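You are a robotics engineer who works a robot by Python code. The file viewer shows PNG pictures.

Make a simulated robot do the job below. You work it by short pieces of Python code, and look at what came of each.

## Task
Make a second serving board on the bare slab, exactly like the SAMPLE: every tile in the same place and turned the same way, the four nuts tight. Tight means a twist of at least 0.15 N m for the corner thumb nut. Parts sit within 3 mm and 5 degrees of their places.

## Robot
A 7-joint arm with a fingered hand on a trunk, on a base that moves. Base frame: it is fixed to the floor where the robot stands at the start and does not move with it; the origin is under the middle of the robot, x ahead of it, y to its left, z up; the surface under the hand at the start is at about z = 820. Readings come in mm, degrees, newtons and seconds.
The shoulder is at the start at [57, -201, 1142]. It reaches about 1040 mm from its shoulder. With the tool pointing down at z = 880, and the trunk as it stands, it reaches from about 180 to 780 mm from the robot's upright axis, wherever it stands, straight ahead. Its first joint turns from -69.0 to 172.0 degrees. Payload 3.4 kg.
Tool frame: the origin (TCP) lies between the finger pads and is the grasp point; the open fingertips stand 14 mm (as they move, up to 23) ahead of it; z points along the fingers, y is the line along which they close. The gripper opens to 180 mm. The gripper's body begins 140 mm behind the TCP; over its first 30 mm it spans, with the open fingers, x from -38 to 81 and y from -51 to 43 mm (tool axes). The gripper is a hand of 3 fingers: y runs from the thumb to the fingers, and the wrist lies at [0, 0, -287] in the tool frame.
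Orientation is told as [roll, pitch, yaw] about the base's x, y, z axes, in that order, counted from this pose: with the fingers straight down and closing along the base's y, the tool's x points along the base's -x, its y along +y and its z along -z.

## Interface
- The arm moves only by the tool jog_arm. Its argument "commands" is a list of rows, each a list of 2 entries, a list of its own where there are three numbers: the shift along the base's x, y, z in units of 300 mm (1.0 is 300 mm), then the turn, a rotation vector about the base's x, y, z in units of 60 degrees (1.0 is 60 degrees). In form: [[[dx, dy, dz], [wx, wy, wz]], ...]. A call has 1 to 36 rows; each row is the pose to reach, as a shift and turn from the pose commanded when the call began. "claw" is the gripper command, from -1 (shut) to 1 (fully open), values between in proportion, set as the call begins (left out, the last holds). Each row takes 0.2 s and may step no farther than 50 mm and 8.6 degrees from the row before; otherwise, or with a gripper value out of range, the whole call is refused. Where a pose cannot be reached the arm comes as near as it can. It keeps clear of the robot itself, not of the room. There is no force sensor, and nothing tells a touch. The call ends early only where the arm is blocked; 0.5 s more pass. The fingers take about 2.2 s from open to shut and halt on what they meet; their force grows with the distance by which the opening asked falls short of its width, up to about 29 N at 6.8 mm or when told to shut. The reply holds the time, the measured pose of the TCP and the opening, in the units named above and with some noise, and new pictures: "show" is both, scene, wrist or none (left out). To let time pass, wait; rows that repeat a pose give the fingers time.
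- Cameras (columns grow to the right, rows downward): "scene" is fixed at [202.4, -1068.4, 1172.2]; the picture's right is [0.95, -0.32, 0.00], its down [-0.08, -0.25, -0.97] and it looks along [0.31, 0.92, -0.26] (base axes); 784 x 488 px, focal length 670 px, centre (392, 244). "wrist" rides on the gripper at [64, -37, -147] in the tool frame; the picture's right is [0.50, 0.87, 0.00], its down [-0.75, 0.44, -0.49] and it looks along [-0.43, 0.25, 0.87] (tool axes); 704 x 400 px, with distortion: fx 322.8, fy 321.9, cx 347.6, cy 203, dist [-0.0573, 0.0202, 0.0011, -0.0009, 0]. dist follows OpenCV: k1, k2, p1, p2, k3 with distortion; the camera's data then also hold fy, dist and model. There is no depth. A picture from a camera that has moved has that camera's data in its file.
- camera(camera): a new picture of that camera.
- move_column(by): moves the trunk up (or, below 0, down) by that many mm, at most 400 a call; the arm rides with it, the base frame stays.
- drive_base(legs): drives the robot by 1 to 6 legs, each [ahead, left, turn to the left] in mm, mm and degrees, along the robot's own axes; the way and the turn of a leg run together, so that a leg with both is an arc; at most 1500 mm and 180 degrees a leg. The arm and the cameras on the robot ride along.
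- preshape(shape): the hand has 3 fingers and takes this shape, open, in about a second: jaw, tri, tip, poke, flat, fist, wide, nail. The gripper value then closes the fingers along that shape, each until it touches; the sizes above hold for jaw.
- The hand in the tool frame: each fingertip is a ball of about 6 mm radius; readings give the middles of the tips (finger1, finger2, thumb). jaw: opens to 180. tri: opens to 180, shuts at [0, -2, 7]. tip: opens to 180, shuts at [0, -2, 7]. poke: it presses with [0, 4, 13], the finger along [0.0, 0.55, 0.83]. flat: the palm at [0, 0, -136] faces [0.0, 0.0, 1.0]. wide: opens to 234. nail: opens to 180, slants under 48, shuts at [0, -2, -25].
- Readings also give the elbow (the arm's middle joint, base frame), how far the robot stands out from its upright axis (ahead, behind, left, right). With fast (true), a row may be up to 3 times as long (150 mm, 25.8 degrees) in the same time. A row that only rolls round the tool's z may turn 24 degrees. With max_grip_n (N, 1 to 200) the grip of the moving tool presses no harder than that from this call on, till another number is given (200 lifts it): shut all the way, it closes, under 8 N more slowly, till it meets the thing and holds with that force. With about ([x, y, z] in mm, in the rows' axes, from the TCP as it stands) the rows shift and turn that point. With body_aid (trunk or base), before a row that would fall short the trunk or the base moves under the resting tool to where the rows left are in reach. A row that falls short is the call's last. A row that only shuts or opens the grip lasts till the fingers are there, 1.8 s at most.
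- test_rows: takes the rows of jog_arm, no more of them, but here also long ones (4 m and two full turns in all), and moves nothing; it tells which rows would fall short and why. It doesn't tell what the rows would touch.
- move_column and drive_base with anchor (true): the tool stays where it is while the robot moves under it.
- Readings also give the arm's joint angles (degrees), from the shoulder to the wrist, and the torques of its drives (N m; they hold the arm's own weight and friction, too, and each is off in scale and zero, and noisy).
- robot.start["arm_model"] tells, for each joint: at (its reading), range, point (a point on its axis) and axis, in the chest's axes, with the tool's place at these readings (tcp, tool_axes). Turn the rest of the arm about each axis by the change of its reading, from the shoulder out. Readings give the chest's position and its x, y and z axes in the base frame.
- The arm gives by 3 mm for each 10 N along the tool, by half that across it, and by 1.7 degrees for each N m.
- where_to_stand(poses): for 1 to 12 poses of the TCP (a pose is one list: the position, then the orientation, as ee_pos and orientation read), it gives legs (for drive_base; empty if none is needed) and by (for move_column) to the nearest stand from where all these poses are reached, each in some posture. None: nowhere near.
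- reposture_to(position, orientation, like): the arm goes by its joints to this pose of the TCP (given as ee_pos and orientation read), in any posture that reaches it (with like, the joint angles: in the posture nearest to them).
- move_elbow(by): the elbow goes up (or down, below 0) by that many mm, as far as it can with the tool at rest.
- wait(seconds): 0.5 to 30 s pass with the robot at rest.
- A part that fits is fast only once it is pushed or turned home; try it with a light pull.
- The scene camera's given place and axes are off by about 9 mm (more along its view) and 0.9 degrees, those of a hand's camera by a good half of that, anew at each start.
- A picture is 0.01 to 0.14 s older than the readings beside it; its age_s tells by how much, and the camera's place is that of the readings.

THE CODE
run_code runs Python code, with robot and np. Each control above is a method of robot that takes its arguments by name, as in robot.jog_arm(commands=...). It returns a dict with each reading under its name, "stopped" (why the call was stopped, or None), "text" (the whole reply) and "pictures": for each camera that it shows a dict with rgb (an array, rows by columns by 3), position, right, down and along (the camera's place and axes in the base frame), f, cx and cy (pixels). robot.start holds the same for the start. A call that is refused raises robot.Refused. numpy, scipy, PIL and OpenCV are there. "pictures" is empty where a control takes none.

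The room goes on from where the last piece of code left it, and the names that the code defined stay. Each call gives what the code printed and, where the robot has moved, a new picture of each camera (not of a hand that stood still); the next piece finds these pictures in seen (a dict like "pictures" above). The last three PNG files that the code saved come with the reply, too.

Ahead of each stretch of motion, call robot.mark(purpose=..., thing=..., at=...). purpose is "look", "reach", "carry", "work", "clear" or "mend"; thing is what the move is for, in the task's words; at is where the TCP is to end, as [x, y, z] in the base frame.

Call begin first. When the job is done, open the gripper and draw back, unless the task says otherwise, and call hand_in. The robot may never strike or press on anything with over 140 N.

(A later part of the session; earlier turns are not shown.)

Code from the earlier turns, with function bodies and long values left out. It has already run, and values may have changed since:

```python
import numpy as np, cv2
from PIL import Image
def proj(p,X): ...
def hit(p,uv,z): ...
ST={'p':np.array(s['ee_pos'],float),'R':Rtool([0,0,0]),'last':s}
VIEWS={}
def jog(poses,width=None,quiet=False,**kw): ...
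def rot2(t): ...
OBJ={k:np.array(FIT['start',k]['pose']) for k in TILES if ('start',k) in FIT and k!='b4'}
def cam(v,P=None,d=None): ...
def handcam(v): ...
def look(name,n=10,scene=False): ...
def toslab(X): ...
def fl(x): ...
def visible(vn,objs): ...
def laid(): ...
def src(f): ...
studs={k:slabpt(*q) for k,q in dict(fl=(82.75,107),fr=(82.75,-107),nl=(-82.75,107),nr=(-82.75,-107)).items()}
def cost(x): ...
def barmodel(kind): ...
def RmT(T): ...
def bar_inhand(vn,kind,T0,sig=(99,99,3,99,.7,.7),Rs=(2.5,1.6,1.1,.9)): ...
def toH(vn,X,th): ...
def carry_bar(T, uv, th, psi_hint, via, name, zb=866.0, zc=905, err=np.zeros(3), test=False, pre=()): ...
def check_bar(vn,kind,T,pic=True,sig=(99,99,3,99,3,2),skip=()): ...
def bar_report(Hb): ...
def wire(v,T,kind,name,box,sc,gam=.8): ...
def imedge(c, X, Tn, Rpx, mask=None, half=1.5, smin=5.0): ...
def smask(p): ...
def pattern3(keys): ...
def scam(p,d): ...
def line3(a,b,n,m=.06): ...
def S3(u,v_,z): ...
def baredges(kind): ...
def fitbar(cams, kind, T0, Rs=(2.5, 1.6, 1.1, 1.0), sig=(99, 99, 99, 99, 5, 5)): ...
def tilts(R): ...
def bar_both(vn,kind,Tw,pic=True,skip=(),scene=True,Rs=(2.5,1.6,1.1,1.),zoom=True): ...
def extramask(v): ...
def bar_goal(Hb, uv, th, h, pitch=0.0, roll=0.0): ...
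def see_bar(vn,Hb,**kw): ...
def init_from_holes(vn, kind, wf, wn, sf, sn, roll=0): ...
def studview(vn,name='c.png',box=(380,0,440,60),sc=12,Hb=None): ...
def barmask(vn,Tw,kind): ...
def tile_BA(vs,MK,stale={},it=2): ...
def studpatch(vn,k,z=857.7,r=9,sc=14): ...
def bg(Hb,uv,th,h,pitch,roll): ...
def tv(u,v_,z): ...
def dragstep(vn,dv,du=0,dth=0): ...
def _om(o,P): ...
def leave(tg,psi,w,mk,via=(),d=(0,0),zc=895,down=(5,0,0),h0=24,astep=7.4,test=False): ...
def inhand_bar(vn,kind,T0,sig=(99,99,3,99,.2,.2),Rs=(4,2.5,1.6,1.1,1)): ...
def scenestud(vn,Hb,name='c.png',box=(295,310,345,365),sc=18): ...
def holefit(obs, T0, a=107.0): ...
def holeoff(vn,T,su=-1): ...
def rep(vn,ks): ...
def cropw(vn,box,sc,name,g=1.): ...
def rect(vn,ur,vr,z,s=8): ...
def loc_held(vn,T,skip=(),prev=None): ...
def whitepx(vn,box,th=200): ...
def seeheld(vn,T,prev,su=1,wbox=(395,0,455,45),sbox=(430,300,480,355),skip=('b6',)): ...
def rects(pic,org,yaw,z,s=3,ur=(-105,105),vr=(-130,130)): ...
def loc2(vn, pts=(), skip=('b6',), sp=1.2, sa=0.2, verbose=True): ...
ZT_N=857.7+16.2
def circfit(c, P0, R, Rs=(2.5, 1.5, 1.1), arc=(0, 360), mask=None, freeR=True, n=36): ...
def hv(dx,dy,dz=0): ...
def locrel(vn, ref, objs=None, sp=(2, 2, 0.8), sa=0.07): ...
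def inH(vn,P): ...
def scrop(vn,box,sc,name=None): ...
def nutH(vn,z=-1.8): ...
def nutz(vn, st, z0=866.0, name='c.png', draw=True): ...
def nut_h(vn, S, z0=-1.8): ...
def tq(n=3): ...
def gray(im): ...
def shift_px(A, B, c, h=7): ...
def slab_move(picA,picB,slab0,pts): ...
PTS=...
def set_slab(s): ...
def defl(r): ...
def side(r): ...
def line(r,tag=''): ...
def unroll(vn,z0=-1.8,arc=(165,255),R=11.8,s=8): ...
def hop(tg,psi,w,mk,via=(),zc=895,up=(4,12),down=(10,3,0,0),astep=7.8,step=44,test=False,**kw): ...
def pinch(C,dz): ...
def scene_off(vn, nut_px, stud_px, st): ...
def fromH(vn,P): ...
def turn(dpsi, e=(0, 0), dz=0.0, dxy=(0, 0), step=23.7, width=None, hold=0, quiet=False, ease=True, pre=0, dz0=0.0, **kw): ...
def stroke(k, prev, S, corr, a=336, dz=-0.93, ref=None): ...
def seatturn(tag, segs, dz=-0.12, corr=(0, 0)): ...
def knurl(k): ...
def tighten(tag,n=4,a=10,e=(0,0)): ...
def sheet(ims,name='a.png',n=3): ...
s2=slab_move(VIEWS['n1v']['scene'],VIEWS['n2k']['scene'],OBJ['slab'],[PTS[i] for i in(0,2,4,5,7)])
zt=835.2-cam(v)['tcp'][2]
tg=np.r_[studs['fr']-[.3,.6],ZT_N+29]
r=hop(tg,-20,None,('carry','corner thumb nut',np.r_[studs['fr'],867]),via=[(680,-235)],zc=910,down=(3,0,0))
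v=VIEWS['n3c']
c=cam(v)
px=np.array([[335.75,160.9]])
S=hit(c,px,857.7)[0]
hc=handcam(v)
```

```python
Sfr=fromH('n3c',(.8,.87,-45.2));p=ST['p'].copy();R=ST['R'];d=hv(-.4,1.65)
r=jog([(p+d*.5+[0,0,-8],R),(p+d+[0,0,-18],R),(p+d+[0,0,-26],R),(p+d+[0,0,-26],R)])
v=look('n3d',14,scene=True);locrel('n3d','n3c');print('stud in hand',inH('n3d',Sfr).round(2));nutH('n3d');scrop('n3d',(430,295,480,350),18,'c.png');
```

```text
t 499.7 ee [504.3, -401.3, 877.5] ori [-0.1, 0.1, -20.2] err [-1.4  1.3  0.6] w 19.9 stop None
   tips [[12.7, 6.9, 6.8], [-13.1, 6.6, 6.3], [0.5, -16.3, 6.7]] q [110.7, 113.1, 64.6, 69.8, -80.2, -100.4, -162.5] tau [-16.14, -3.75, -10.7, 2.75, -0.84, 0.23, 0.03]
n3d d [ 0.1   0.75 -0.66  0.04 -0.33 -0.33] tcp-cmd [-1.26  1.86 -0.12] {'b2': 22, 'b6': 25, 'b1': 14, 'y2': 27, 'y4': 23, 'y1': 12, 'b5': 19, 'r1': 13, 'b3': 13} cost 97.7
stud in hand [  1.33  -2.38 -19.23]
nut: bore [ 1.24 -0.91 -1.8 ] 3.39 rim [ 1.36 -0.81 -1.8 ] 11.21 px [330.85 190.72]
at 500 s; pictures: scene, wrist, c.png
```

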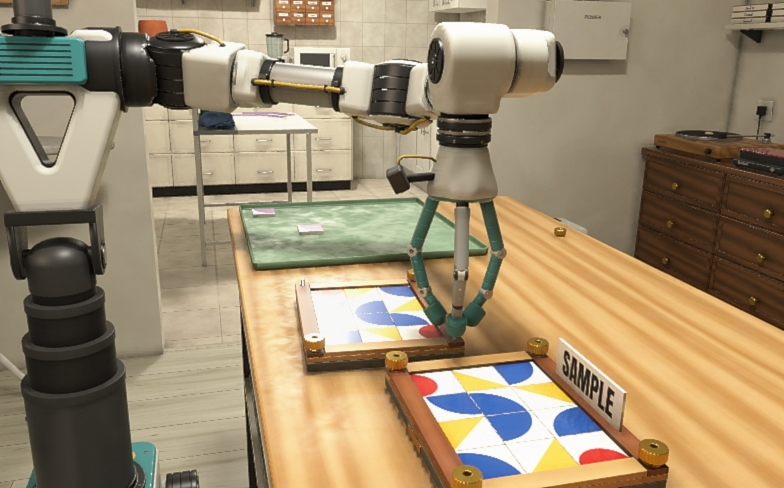

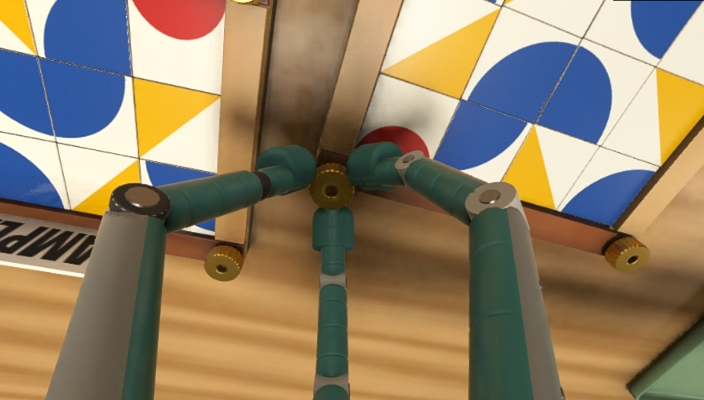

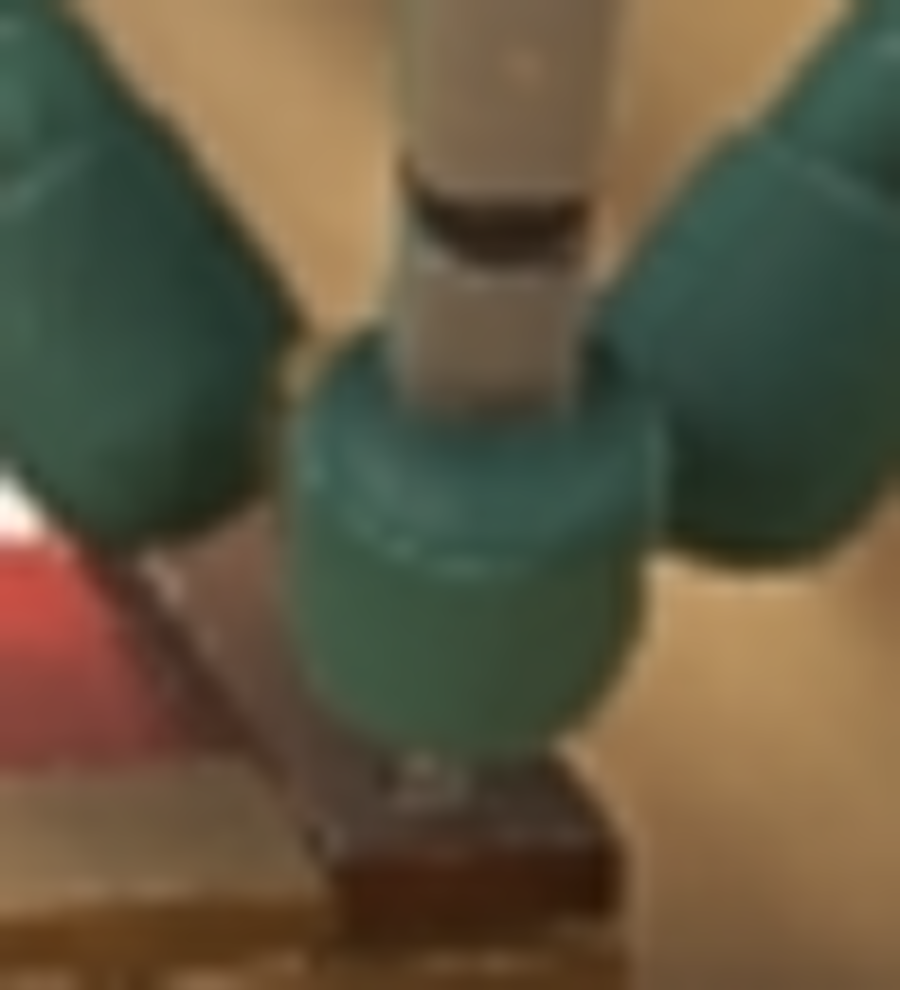

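```python
p=ST['p'].copy();R=ST['R'];d=hv(0,-1.0)
r=jog([(p+d+[0,0,-1],R),(p+d+[0,0,-3],R),(p+d+[0,0,-5],R),(p+d+[0,0,-5],R)])
v=look('n3e',14,scene=True);locrel('n3e','n3d');print('stud in hand',inH('n3e',Sfr).round(2));nutH('n3e');
sheet([cropw(k,(295,145,375,225),8,None,.8) for k in('n3d','n3e')],n=2)
```

```text
t 500.7 ee [505.6, -404.0, 871.7] ori [-0.1, 0.2, -20.2] err [ 0.2 -0.4 -0.2] w 20.9 stop None
   tips [[12.7, 6.9, 6.8], [-13.9, 6.4, 7.4], [0.3, -16.3, 6.8]] q [111.1, 113.3, 64.7, 69.5, -80.2, -99.9, -162.4] tau [-16.7, -4.11, -10.85, 2.39, -0.63, 0.29, 0.03]
n3e d [-1.12  1.95 -0.02  0.06 -0.33 -0.34] tcp-cmd [-0.99  1.7   0.14] {'b2': 22, 'b6': 26, 'b1': 14, 'y2': 27, 'y4': 21, 'y1': 9, 'b5': 18, 'r1': 12, 'b3': 12} cost 110.1
stud in hand [  1.04  -1.31 -14.5 ]
nut: bore [ 1.41 -0.41 -1.8 ] 3.34 rim [ 1.07 -0.38 -1.8 ] 11.53 px [331.54 191.39]
at 501 s; pictures: scene, wrist, a.png
```

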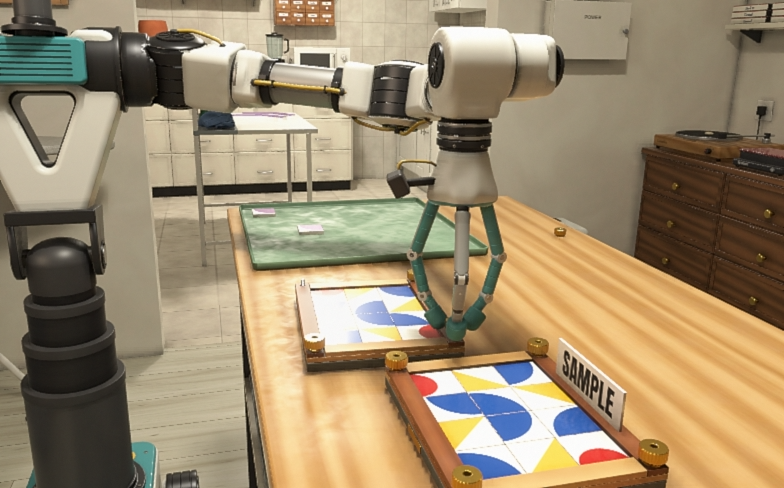

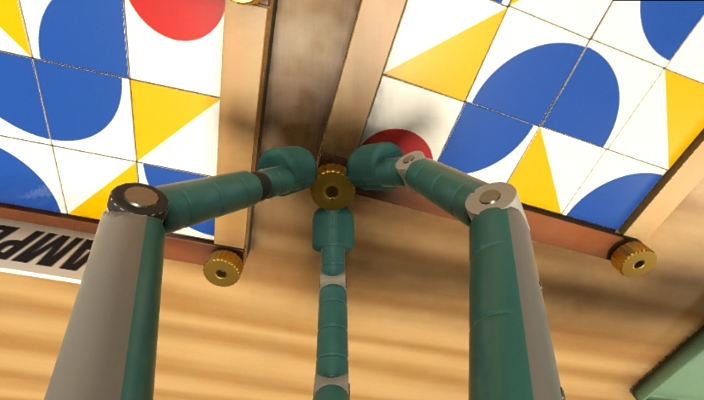

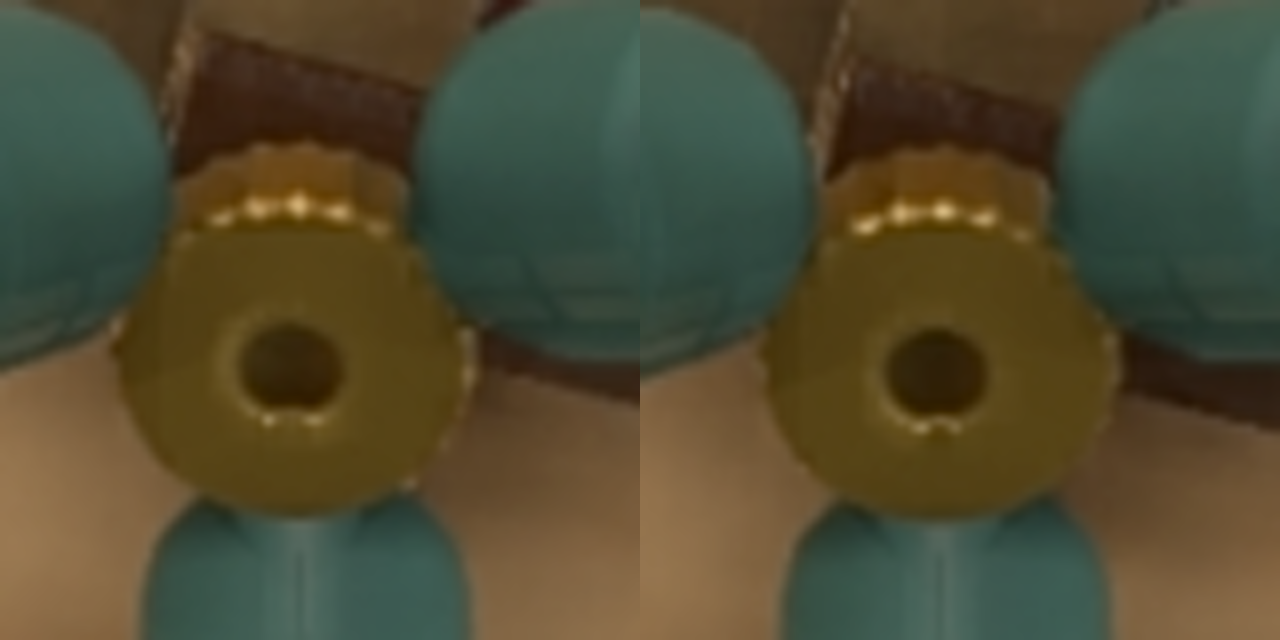

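```python
def firststroke(tag,prev,S,e,st,dz0=-4.5):
    robot.mark(purpose='work',thing='corner thumb nut',at=fl(np.r_[studs[st],863.4]))
    a=168-ST['last']['joint angles'][6]
    r=turn(-a,e,-.85,dz0=dz0);look(tag+'g',6,scene=True);nutH(tag+'g')
    if r['stopped'] or side(r)>7: return None
    C=ST['p'][:2]+rot2(ST['yaw'])@np.array(e)
    r=turn(336,(0,0),+.6,dxy=C-ST['p'][:2],width=33,max_grip_n=200,pre=1)
    v=look(tag,14,scene=True);locrel(tag,prev);z=nut_h(tag,S);q=inH(tag,np.r_[S[:2],z]);print('   nut top in hand',q.round(2));return z,q
def nextcorr(k):
    C1,C2=nutH(k);c=np.array([C1[0]-.5,C1[1]-.1]);return tuple(c*.7) if np.hypot(*c)>1.1 else (0,0)
o=firststroke('n3f','n3e',Sfr,(1.1,-.5),'fr');ims=[cropw('n3f',(285,135,385,235),5,None,.8)]
if o:
    o=stroke('n3g','n3f',Sfr,nextcorr('n3f'))
    if o: ims.append(cropw('n3g',(285,135,385,235),5,None,.8))
sheet(ims,n=2)
```

```text
turn -330 t 504.4 w 22.0 rho [15.1 14.7 16.3] lat [ 0.8 -0.7 -0.3] z [6.6 7.1 6.8] side 1.8 N yawerr 0.1 tau7 0.02 err [ 0.5  0.  -0.7]
      j7 167.4 tau [-17.65, -3.58, -10.77, 1.21, -0.26, -0.11, 0.02]
nut: bore [ 0.42 -0.55 -1.8 ] 3.37 rim [ 0.04 -0.57 -1.8 ] 11.67 px [332.21 189.81]
turn +336 t 509.1 w 34.7 rho [22.8 23.  23.4] lat [ 1.1 -0.1  0.2] z [6.8 7.1 6.7] side 0.4 N yawerr 0.1 tau7 -0.01 err [-0.3  2.1  0.5]
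      j7 -167.9 tau [-16.72, -3.88, -10.71, 3.04, -0.6, 0.31, -0.01]
n3f d [ 0.17 -0.14 -0.79 -0.03 -0.3  -0.33] tcp-cmd [-0.34  1.67 -0.21] {'b2': 22, 'b6': 22, 'b1': 14, 'y2': 27, 'y4': 23, 'b5': 11, 'b3': 15} cost 111.8
nut: bore [-0.55 -0.81 -1.8 ] 3.32 rim [-0.92 -0.63 -1.8 ] 11.42 px [332.66 188.14]
   nut top z 865.59, miss 0.01
   nut top in hand [-0.75 -0.92 -1.34]
nut: bore [-0.55 -0.81 -1.8 ] 3.32 rim [-0.92 -0.63 -1.8 ] 11.42 px [332.66 188.14]
turn -336 t 514.3 w 27.5 rho [16.5 15.7 16.4] lat [-0.5 -0.  -0.4] z [6.8 5.1 6. ] side 2.1 N yawerr 0.0 tau7 0.06 err [0.6 0.8 0.1]
      j7 167.7 tau [-17.83, -2.08, -10.89, 1.41, -0.19, 0.57, 0.06]
n3g d [-1.77  1.1  -0.31 -0.04 -0.26 -0.33] tcp-cmd [-0.91  2.21 -0.51] {'b2': 22, 'b6': 23, 'b1': 14, 'y2': 27, 'y4': 21, 'b5': 12, 'b3': 15} cost 98.6
nut: bore [ 1.18 -0.41 -1.8 ] 3.36 rim [ 0.87 -0.24 -1.8 ] 11.43 px [331.74 191.05]
   nut top z 865.02, miss 0.00
   nut top in hand [ 0.67 -0.65 -0.7 ]
at 519 s; pictures: scene, wrist, a.png
```

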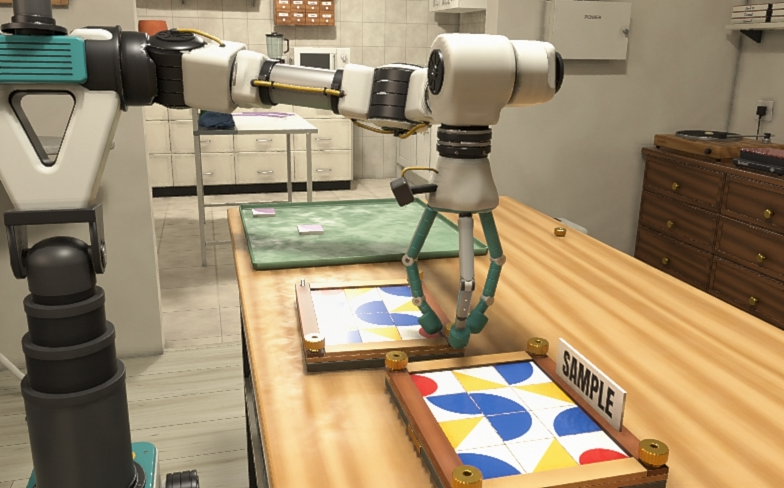

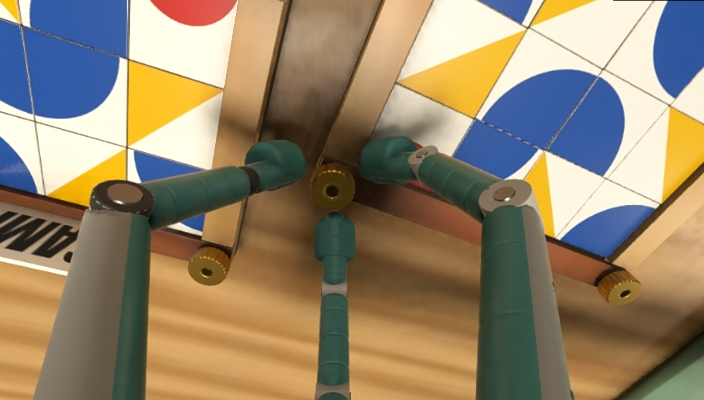

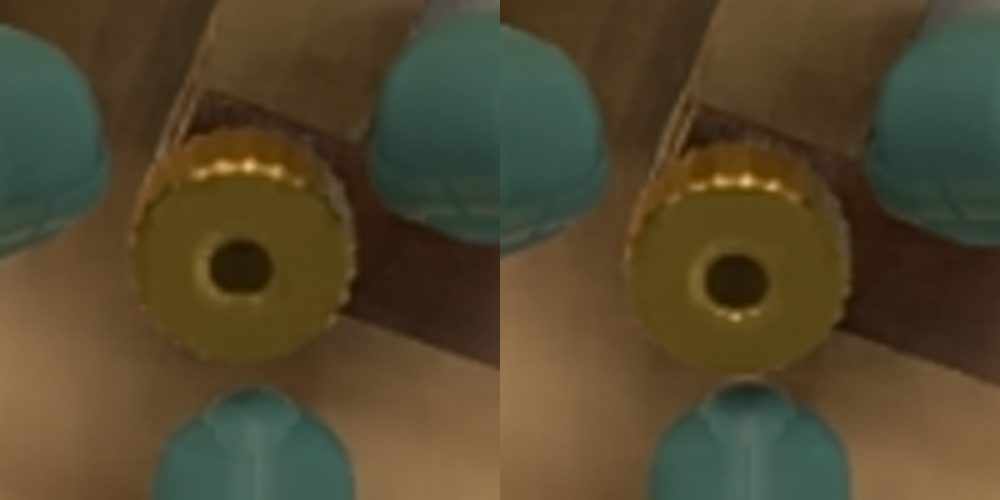

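```python
def stroke(k,prev,S,corr,a=336,dz=-.93):
    # grip, one clockwise stroke, open, wind back, measure
    if np.hypot(*corr)>.45: jog([(ST['p']+hv(*corr),ST['R'])],27,quiet=True)
    r=turn(-a,(0,0),dz,width=18,max_grip_n=200,pre=1)
    if r['stopped'] or defl(r)[1][:2].mean()>1.8 or side(r)>7 or r['joint torques'][6]>.2: print('resistance');return None
    r=turn(a,(0,0),0,width=33,max_grip_n=200,pre=1,quiet=True)
    v=look(k,14,scene=True);locrel(k,prev);z=nut_h(k,S);q=inH(k,np.r_[S[:2],z]);print('   nut top in hand',q.round(2));return z,q
prev='n3g';ims=[]
for k in('n3h','n3i','n3j'):
    o=stroke(k,prev,Sfr,nextcorr(prev),dz=-.85)
    if o is None: break
    prev=k;ims.append(cropw(k,(285,135,385,235),5,None,.8))
    if o[0]<862.7: break
sheet(ims);nutz(prev,'fr');
```

```text
nut: bore [ 1.18 -0.41 -1.8 ] 3.36 rim [ 0.87 -0.24 -1.8 ] 11.43 px [331.74 191.05]
turn -336 t 523.2 w 22.8 rho [14.8 14.5 15.8] lat [ 0.2  1.2 -0.4] z [7.5 6.  5.9] side 0.5 N yawerr 0.0 tau7 -0.04 err [ 0.5  0.5 -0.1]
      j7 167.5 tau [-19.32, -3.2, -12.28, 1.71, -0.53, 0.24, -0.04]
n3h d [-0.44  1.88 -0.51  0.02 -0.25 -0.34] tcp-cmd [-0.31  2.54 -0.33] {'b2': 22, 'b6': 22, 'b1': 14, 'y2': 27, 'y4': 23, 'b5': 13, 'b3': 15} cost 114.7
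nut: bore [ 0.42 -1.03 -1.8 ] 3.34 rim [-0.06 -0.78 -1.8 ] 11.41 px [331.4 189.4]
   nut top z 863.75, miss 0.01
   nut top in hand [ 0.18 -1.13 -1.28]
nut: bore [ 0.42 -1.03 -1.8 ] 3.34 rim [-0.06 -0.78 -1.8 ] 11.41 px [331.4 189.4]
turn -336 t 533.4 w 22.8 rho [15.  12.9 15. ] lat [-0.4 -0.1  0.3] z [6.  6.5 4.4] side 2.5 N yawerr -0.1 tau7 0.11 err [ 1.8  0.3 -0. ]
      j7 167.7 tau [-17.8, 0.85, -11.34, 2.62, -1.33, 0.56, 0.11]
n3i d [-0.37  1.84 -0.71  0.03 -0.3  -0.23] tcp-cmd [ 0.21  2.39 -1.12] {'b2': 22, 'b6': 24, 'b1': 14, 'y2': 27, 'y4': 20, 'b5': 11, 'b3': 14} cost 103.0
nut: bore [ 0.15 -0.03 -1.8 ] 3.31 rim [-0.14  0.19 -1.8 ] 11.47 px [333.33 189.84]
   nut top z 862.66, miss 0.05
   nut top in hand [-0.32 -0.31 -0.74]
at 538 s; pictures: scene, wrist, a.png, c.png
```

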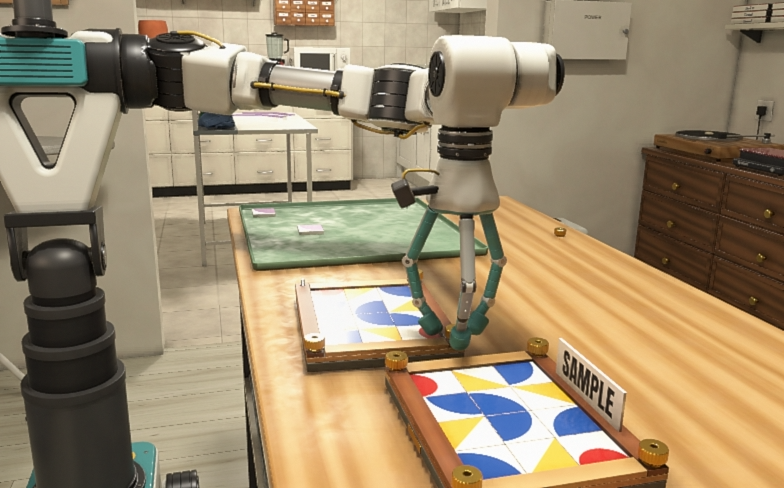

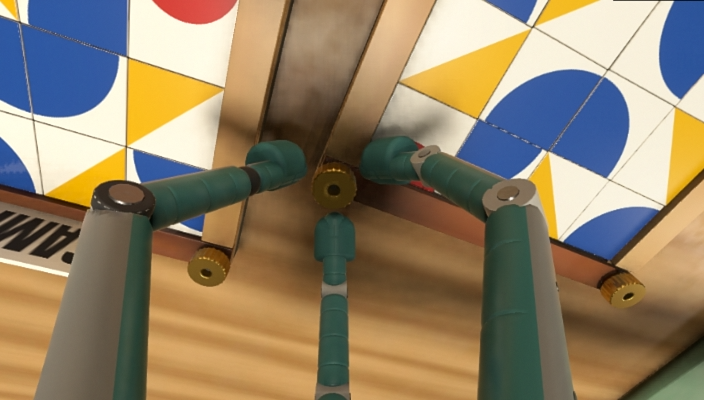

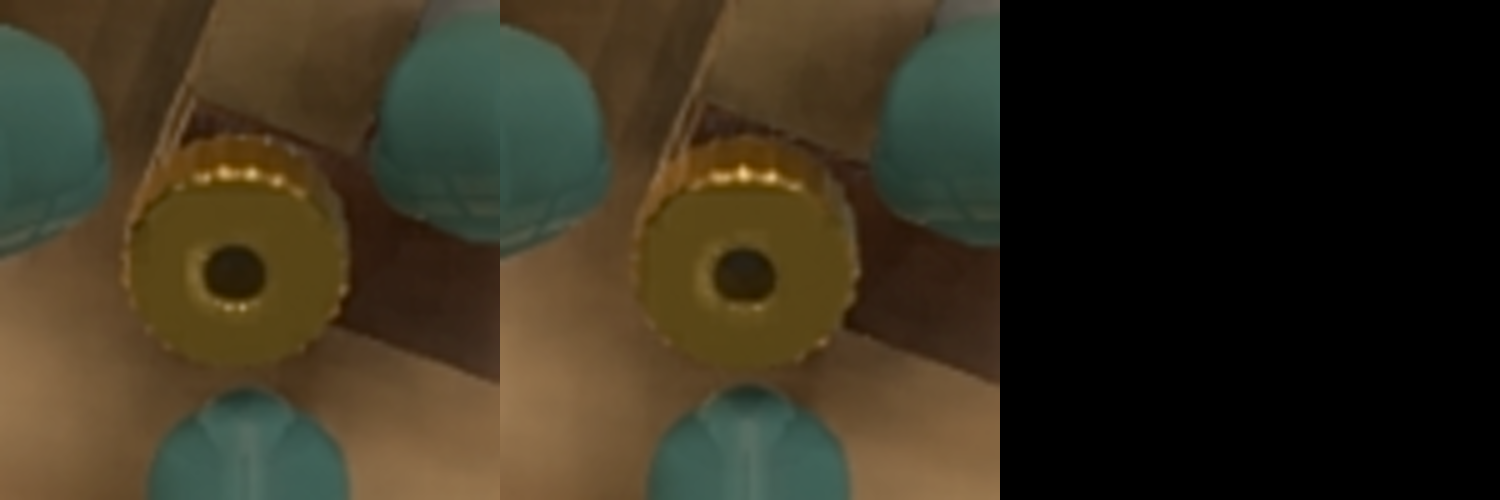

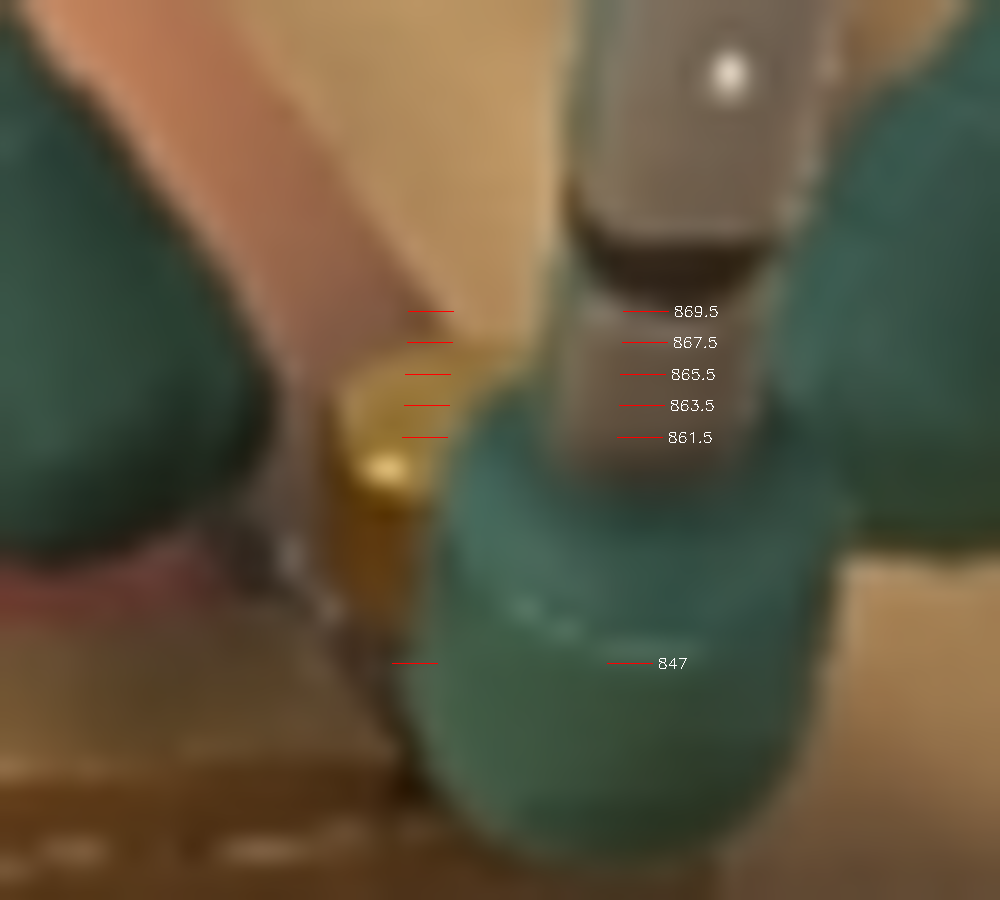

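```python
ok=seatturn('n3',[147,63,63,63]);print(ok,ST['last']['joint angles'][6])
if ok: ims=tighten('t3_',6);sheet(ims,n=4)
```

```text
n3 147 t 541.3 w 22.4 rho [14.9 14.7 13.3] lat [-0.8  0.3 -0.1] z [6.6 5.2 5.8] side 2.0 N yawerr -0.3 tau7 0.04 err [ 0.3  1.8 -1.1]
n3 210 t 542.6 w 22.4 rho [14.9 14.7 13.3] lat [-0.8  0.3 -0.1] z [6.6 5.2 5.8] side 2.6 N yawerr 0.0 tau7 0.08 err [ 0.9  1.7 -0.3]
n3 273 t 543.8 w 15.1 rho [-0.5 -4.1 12.3] lat [ 7.7  6.9 -0.1] z [1.3 0.  4.8] side 11.2 N yawerr -0.2 tau7 0.01 err [ 1.2 -3.6  1.1]
   seat felt, score 17.6
True 104.8
   knurl 0.1 -1.1
t3_ 10 t 544.9 w 13.8 rho [15.  -1.  13.9] lat [1.4 5.  1. ] z [6.6 1.3 7.7] side 7.4 N yawerr -0.3 tau7 -0.01 err [-0.7 -1.6  4.6]
   knurl 0.1 -6.9
t3_ 20 t 545.8 w 13.1 rho [14.4 -1.  12.8] lat [ 0.2  4.3 -0.5] z [7.1 0.8 6.6] side 7.0 N yawerr -0.4 tau7 0.00 err [-1.2 -1.3  4.7]
   knurl 0.1 6.3
t3_ 30 t 546.5 w 12.6 rho [14.1 -1.  12.8] lat [ 1.4  4.3 -0.5] z [7.4 0.8 6.6] side 6.5 N yawerr 0.0 tau7 0.07 err [-0.9 -2.4  3.9]
   knurl 0.4 -4.8
t3_ 40 t 547.4 w 15.6 rho [14.1 -1.  14. ] lat [-0.   4.3  0.7] z [6.5 0.8 6.8] side 7.0 N yawerr -0.4 tau7 0.08 err [-2.4 -2.6  4.1]
   knurl 0.6 -2.6
t3_ 50 t 548.3 w 17.6 rho [14.4  9.4 15.6] lat [ 0.5 -0.7 -0.2] z [7.9 4.8 7.1] side 9.7 N yawerr -0.6 tau7 0.06 err [-4.3 -3.8  9.3]
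   knurl 0.3 -6.7
twist estimates [-0.09 -0.11  0.02 -0.06 -0.12]
at 548 s; pictures: scene, wrist, a.png
```

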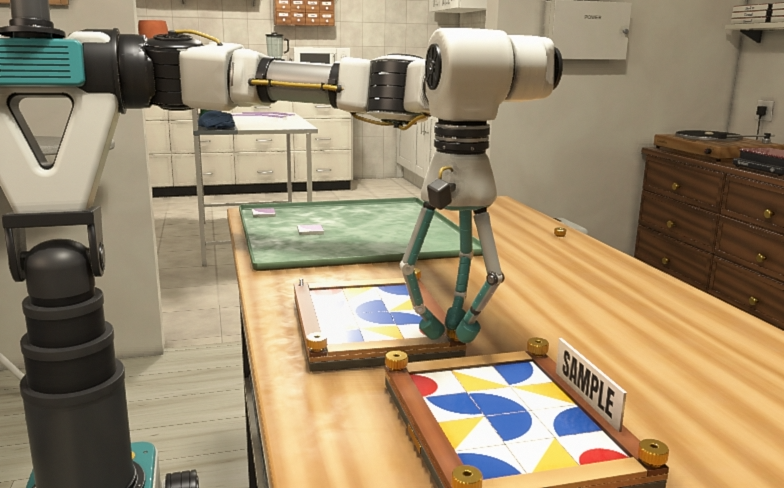

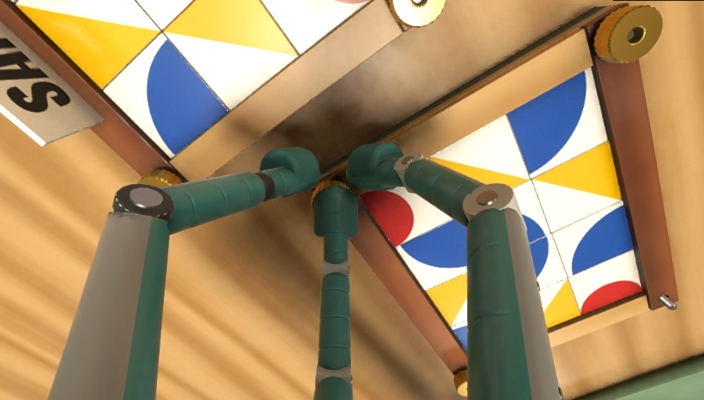

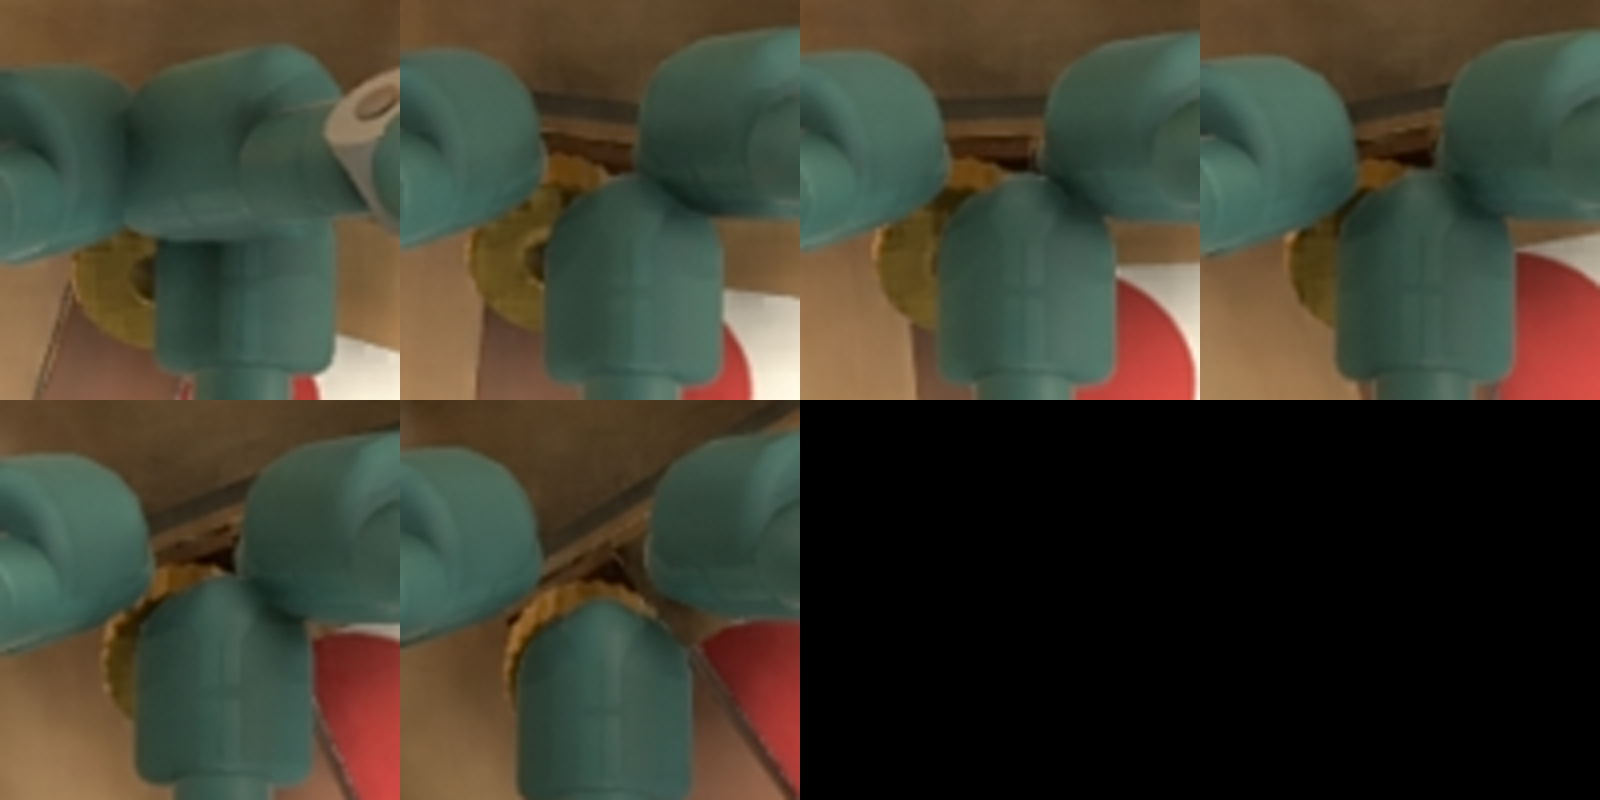

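```python
p=ST['p'].copy();R=ST['R'];print(p)
robot.mark(purpose='mend',thing='corner thumb nut',at=fl(p+[0,0,21]))
r=jog([(p+[-1.5,-1.5,6],R),(p+[-2,-2,13],R),(p+[-2,-2,21],R)])
r=jog([(ST['p'].copy(),R)],34,max_grip_n=200)
v=look('n3k',14,scene=True)
Image.fromarray(cv2.resize(v['rgb'].astype(np.uint8),None,fx=2,fy=2,interpolation=cv2.INTER_CUBIC)).save('a.png')
Image.fromarray(np.vstack([scrop(k,(285,255,485,380),5) for k in('n3a','n3k')])).save('b.png')
s3=slab_move(VIEWS['n3a']['scene'],VIEWS['n3k']['scene'],OBJ['slab'],[(-82.75,107,851),(-82.75,-107,856),(-92,-117,838),(92,-117,838),(-73,97,845),(-60,-110,845),(0,0,843)]);print((s3-OBJ['slab']).round(2))
```

```text
[ 505.14584962 -405.60204756  864.13      ]
t 549.5 ee [504.9, -406.2, 885.0] ori [0.2, 0.0, 22.5] err [ 1.8  1.4 -0.1] w 17.5 stop None
   tips [[12.7, 6.8, 7.9], [-14.0, 8.1, 7.2], [0.2, -15.6, 7.1]] q [104.5, 113.7, 72.2, 68.2, -82.8, -99.8, 154.7] tau [-17.39, -0.95, -10.54, 2.59, -0.49, 0.09, -0.04]
t 550.3 ee [504.6, -406.2, 885.3] ori [0.2, 0.0, 22.5] err [1.5 1.4 0.2] w 33.2 stop None
   tips [[20.1, 9.9, 8.1], [-19.5, 12.1, 6.8], [0.4, -22.1, 6.7]] q [104.5, 113.7, 72.2, 68.2, -82.8, -99.8, 154.6] tau [-17.3, -0.73, -10.88, 2.27, -0.68, 0.18, 0.01]
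[([-1.38, -0.25], 0.87), ([2.62, -0.5], 0.93), ([2.12, -0.38], 0.95), ([1.5, -0.88], 0.85), ([-1.12, -0.25], 0.96), ([4.0, -1.0], 0.99), ([0.88, -1.0], 0.9)] res [0.19, 0.11, 0.03, -0.01, 0.78, -0.11, -0.03, -1.03, 0.07, 0.05, -1.39, 0.29, -0.68, 0.2]
[1.03 2.59 1.27]
at 550 s; pictures: scene, wrist, a.png, b.png
```

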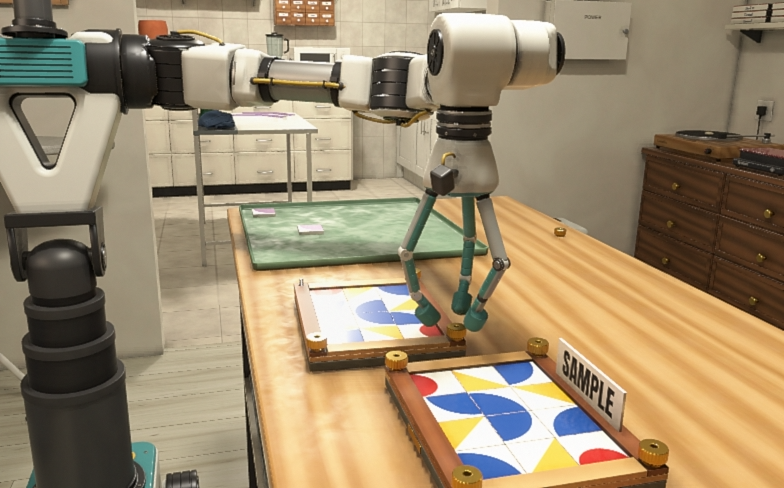

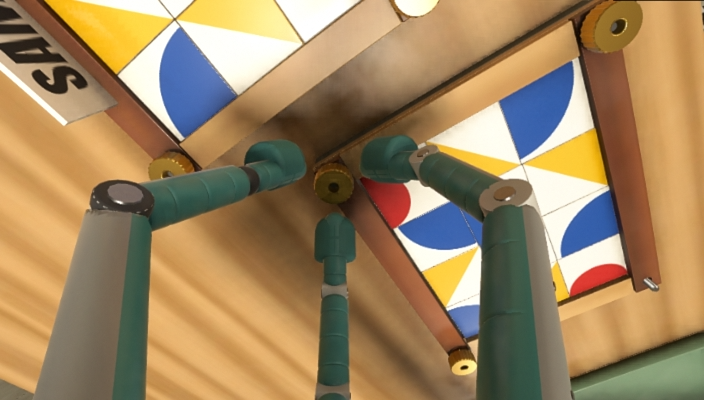

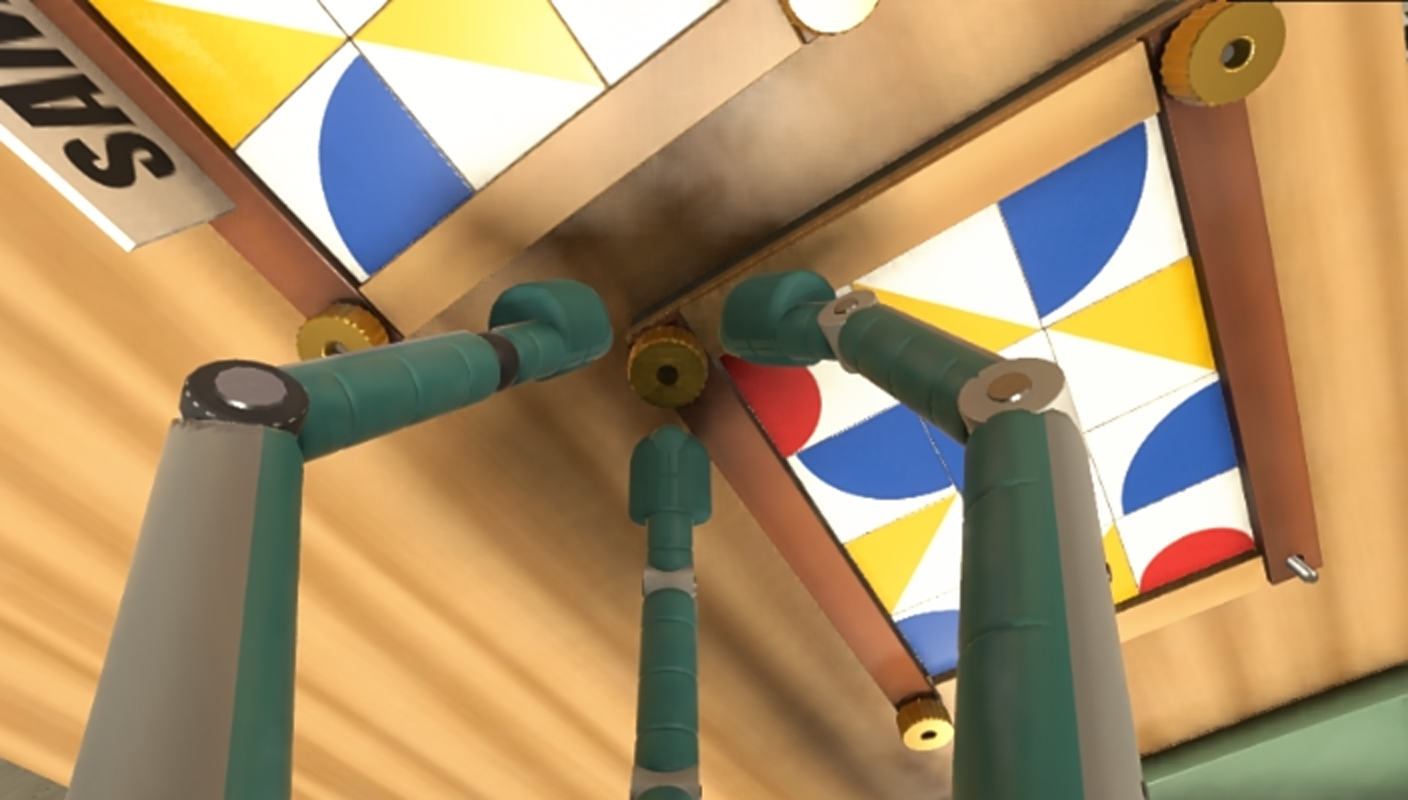

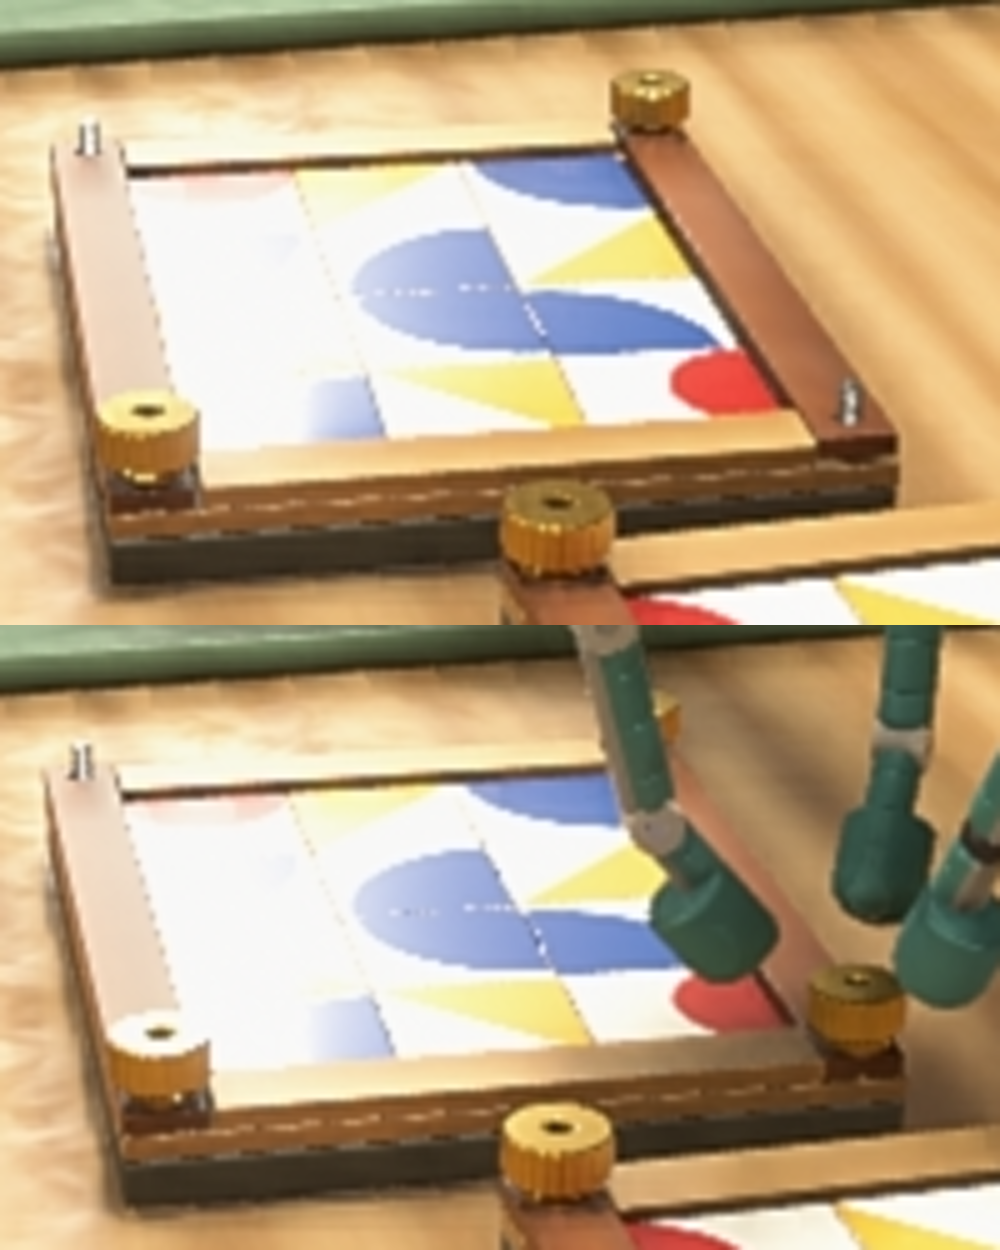

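```python
s3[1]+=.8;set_slab(s3);v=VIEWS['n3k'];v['d']=np.zeros(6);F=loc2('n3k',skip=(),sa=.3,sp=2.);rep('n3k',visible('n3k',laid()))
hc=handcam(v);C0=hit(hc,np.array([[333.,187.5]]),-23.)[0];C1,r1,m1,e1=circfit(hc,C0,3.2);print(C1.round(2),r1)
S3=hit(cam(v),proj(hc,C1[None]),861.5)[0];print(toslab(S3).round(2),inH('n3k',S3).round(2))
q=inH('n3k',S3);tg=np.r_[ST['p'][:2]+hv(q[0]-.2,q[1]-.1)[:2],861.9];print(tg)
robot.mark(purpose='reach',thing='corner thumb nut',at=fl(tg))
p=ST['p'].copy();y=ST['yaw'];rows=[]
r=turn(95,(0,0),-6,dxy=tg[:2]-p[:2],quiet=True)
r=jog([(tg+[0,0,9],ST['R']),(tg+[0,0,3],ST['R']),(tg,ST['R']),(tg,ST['R'])])
v=look('n3l',14,scene=True);v['d']=np.zeros(6);loc2('n3l',skip=(),sa=.25,sp=2.);C1,C2=nutH('n3l',-.4);print(inH('n3l',S3).round(2));cropw('n3l',(280,130,400,250),8,'a.png',.8);nutz('n3l','fr');
```

```text
n3k d [-1.83  1.02 -0.15  0.03  0.02 -0.06] tcp-cmd [-0.74  2.33  0.01] ori [ 0.29 -0.05 22.43] {'b6': 14, 'y2': 15, 'y1': 26, 'b5': 30, 'r1': 17, 'y3': 21, 'b3': 17, 'b4': 41, 'r2': 22} cost 113.4
    b6 [47.5, 71.6, -0.3] | y2 [-1.1, -71.9, -0.7] | y1 [46.4, 23.6, -0.4] | b5 [46.5, -24.1, -0.5] | r1 [46.7, -72.1, -0.5] | y3 [-49.4, -23.9, -0.4] | b3 [-49.6, 24.0, -0.1] | b4 [-49.1, -71.5, -0.5] | r2 [-49.5, 72.5, 0.1]
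[  8.4    3.79 -23.  ] 3.2781955084591994
[  82.17 -106.47] [  8.7    3.94 -23.67]
[ 509.51635104 -400.7943468   861.9       ]
refused: row 2 steps farther than a row can; nothing moved
t 553.0 ee [511.5, -401.2, 861.9] ori [0.1, -0.2, 117.7] err [ 2.  -0.4  0. ] w 33.2 stop None
   tips [[20.1, 9.9, 8.1], [-19.5, 12.1, 6.8], [0.4, -22.1, 6.7]] q [108.6, 112.5, 70.1, 68.8, -82.4, -97.7, 60.3] tau [-16.76, -2.49, -10.43, 1.71, -0.61, 0.27, 0.09]
n3l d [-0.23  1.46  0.41 -0.08  0.01 -0.18] tcp-cmd [1.45 0.86 0.43] ori [  0.16  -0.26 117.47] {'b2': 22, 'b6': 8, 'b1': 14, 'y2': 13, 'y4': 25, 'y1': 27, 'b5': 21, 'r1': 15, 'y3': 12, 'b3': 32, 'b4': 37, 'r2': 27} cost 127.2
nut: bore [ 2.22  1.16 -0.4 ] 3.35 rim [ 1.7   0.97 -0.4 ] 11.8 px [333.37 195.12]
[ 2.48  1.01 -0.84]
at 553 s; pictures: scene, wrist, a.png, c.png
```

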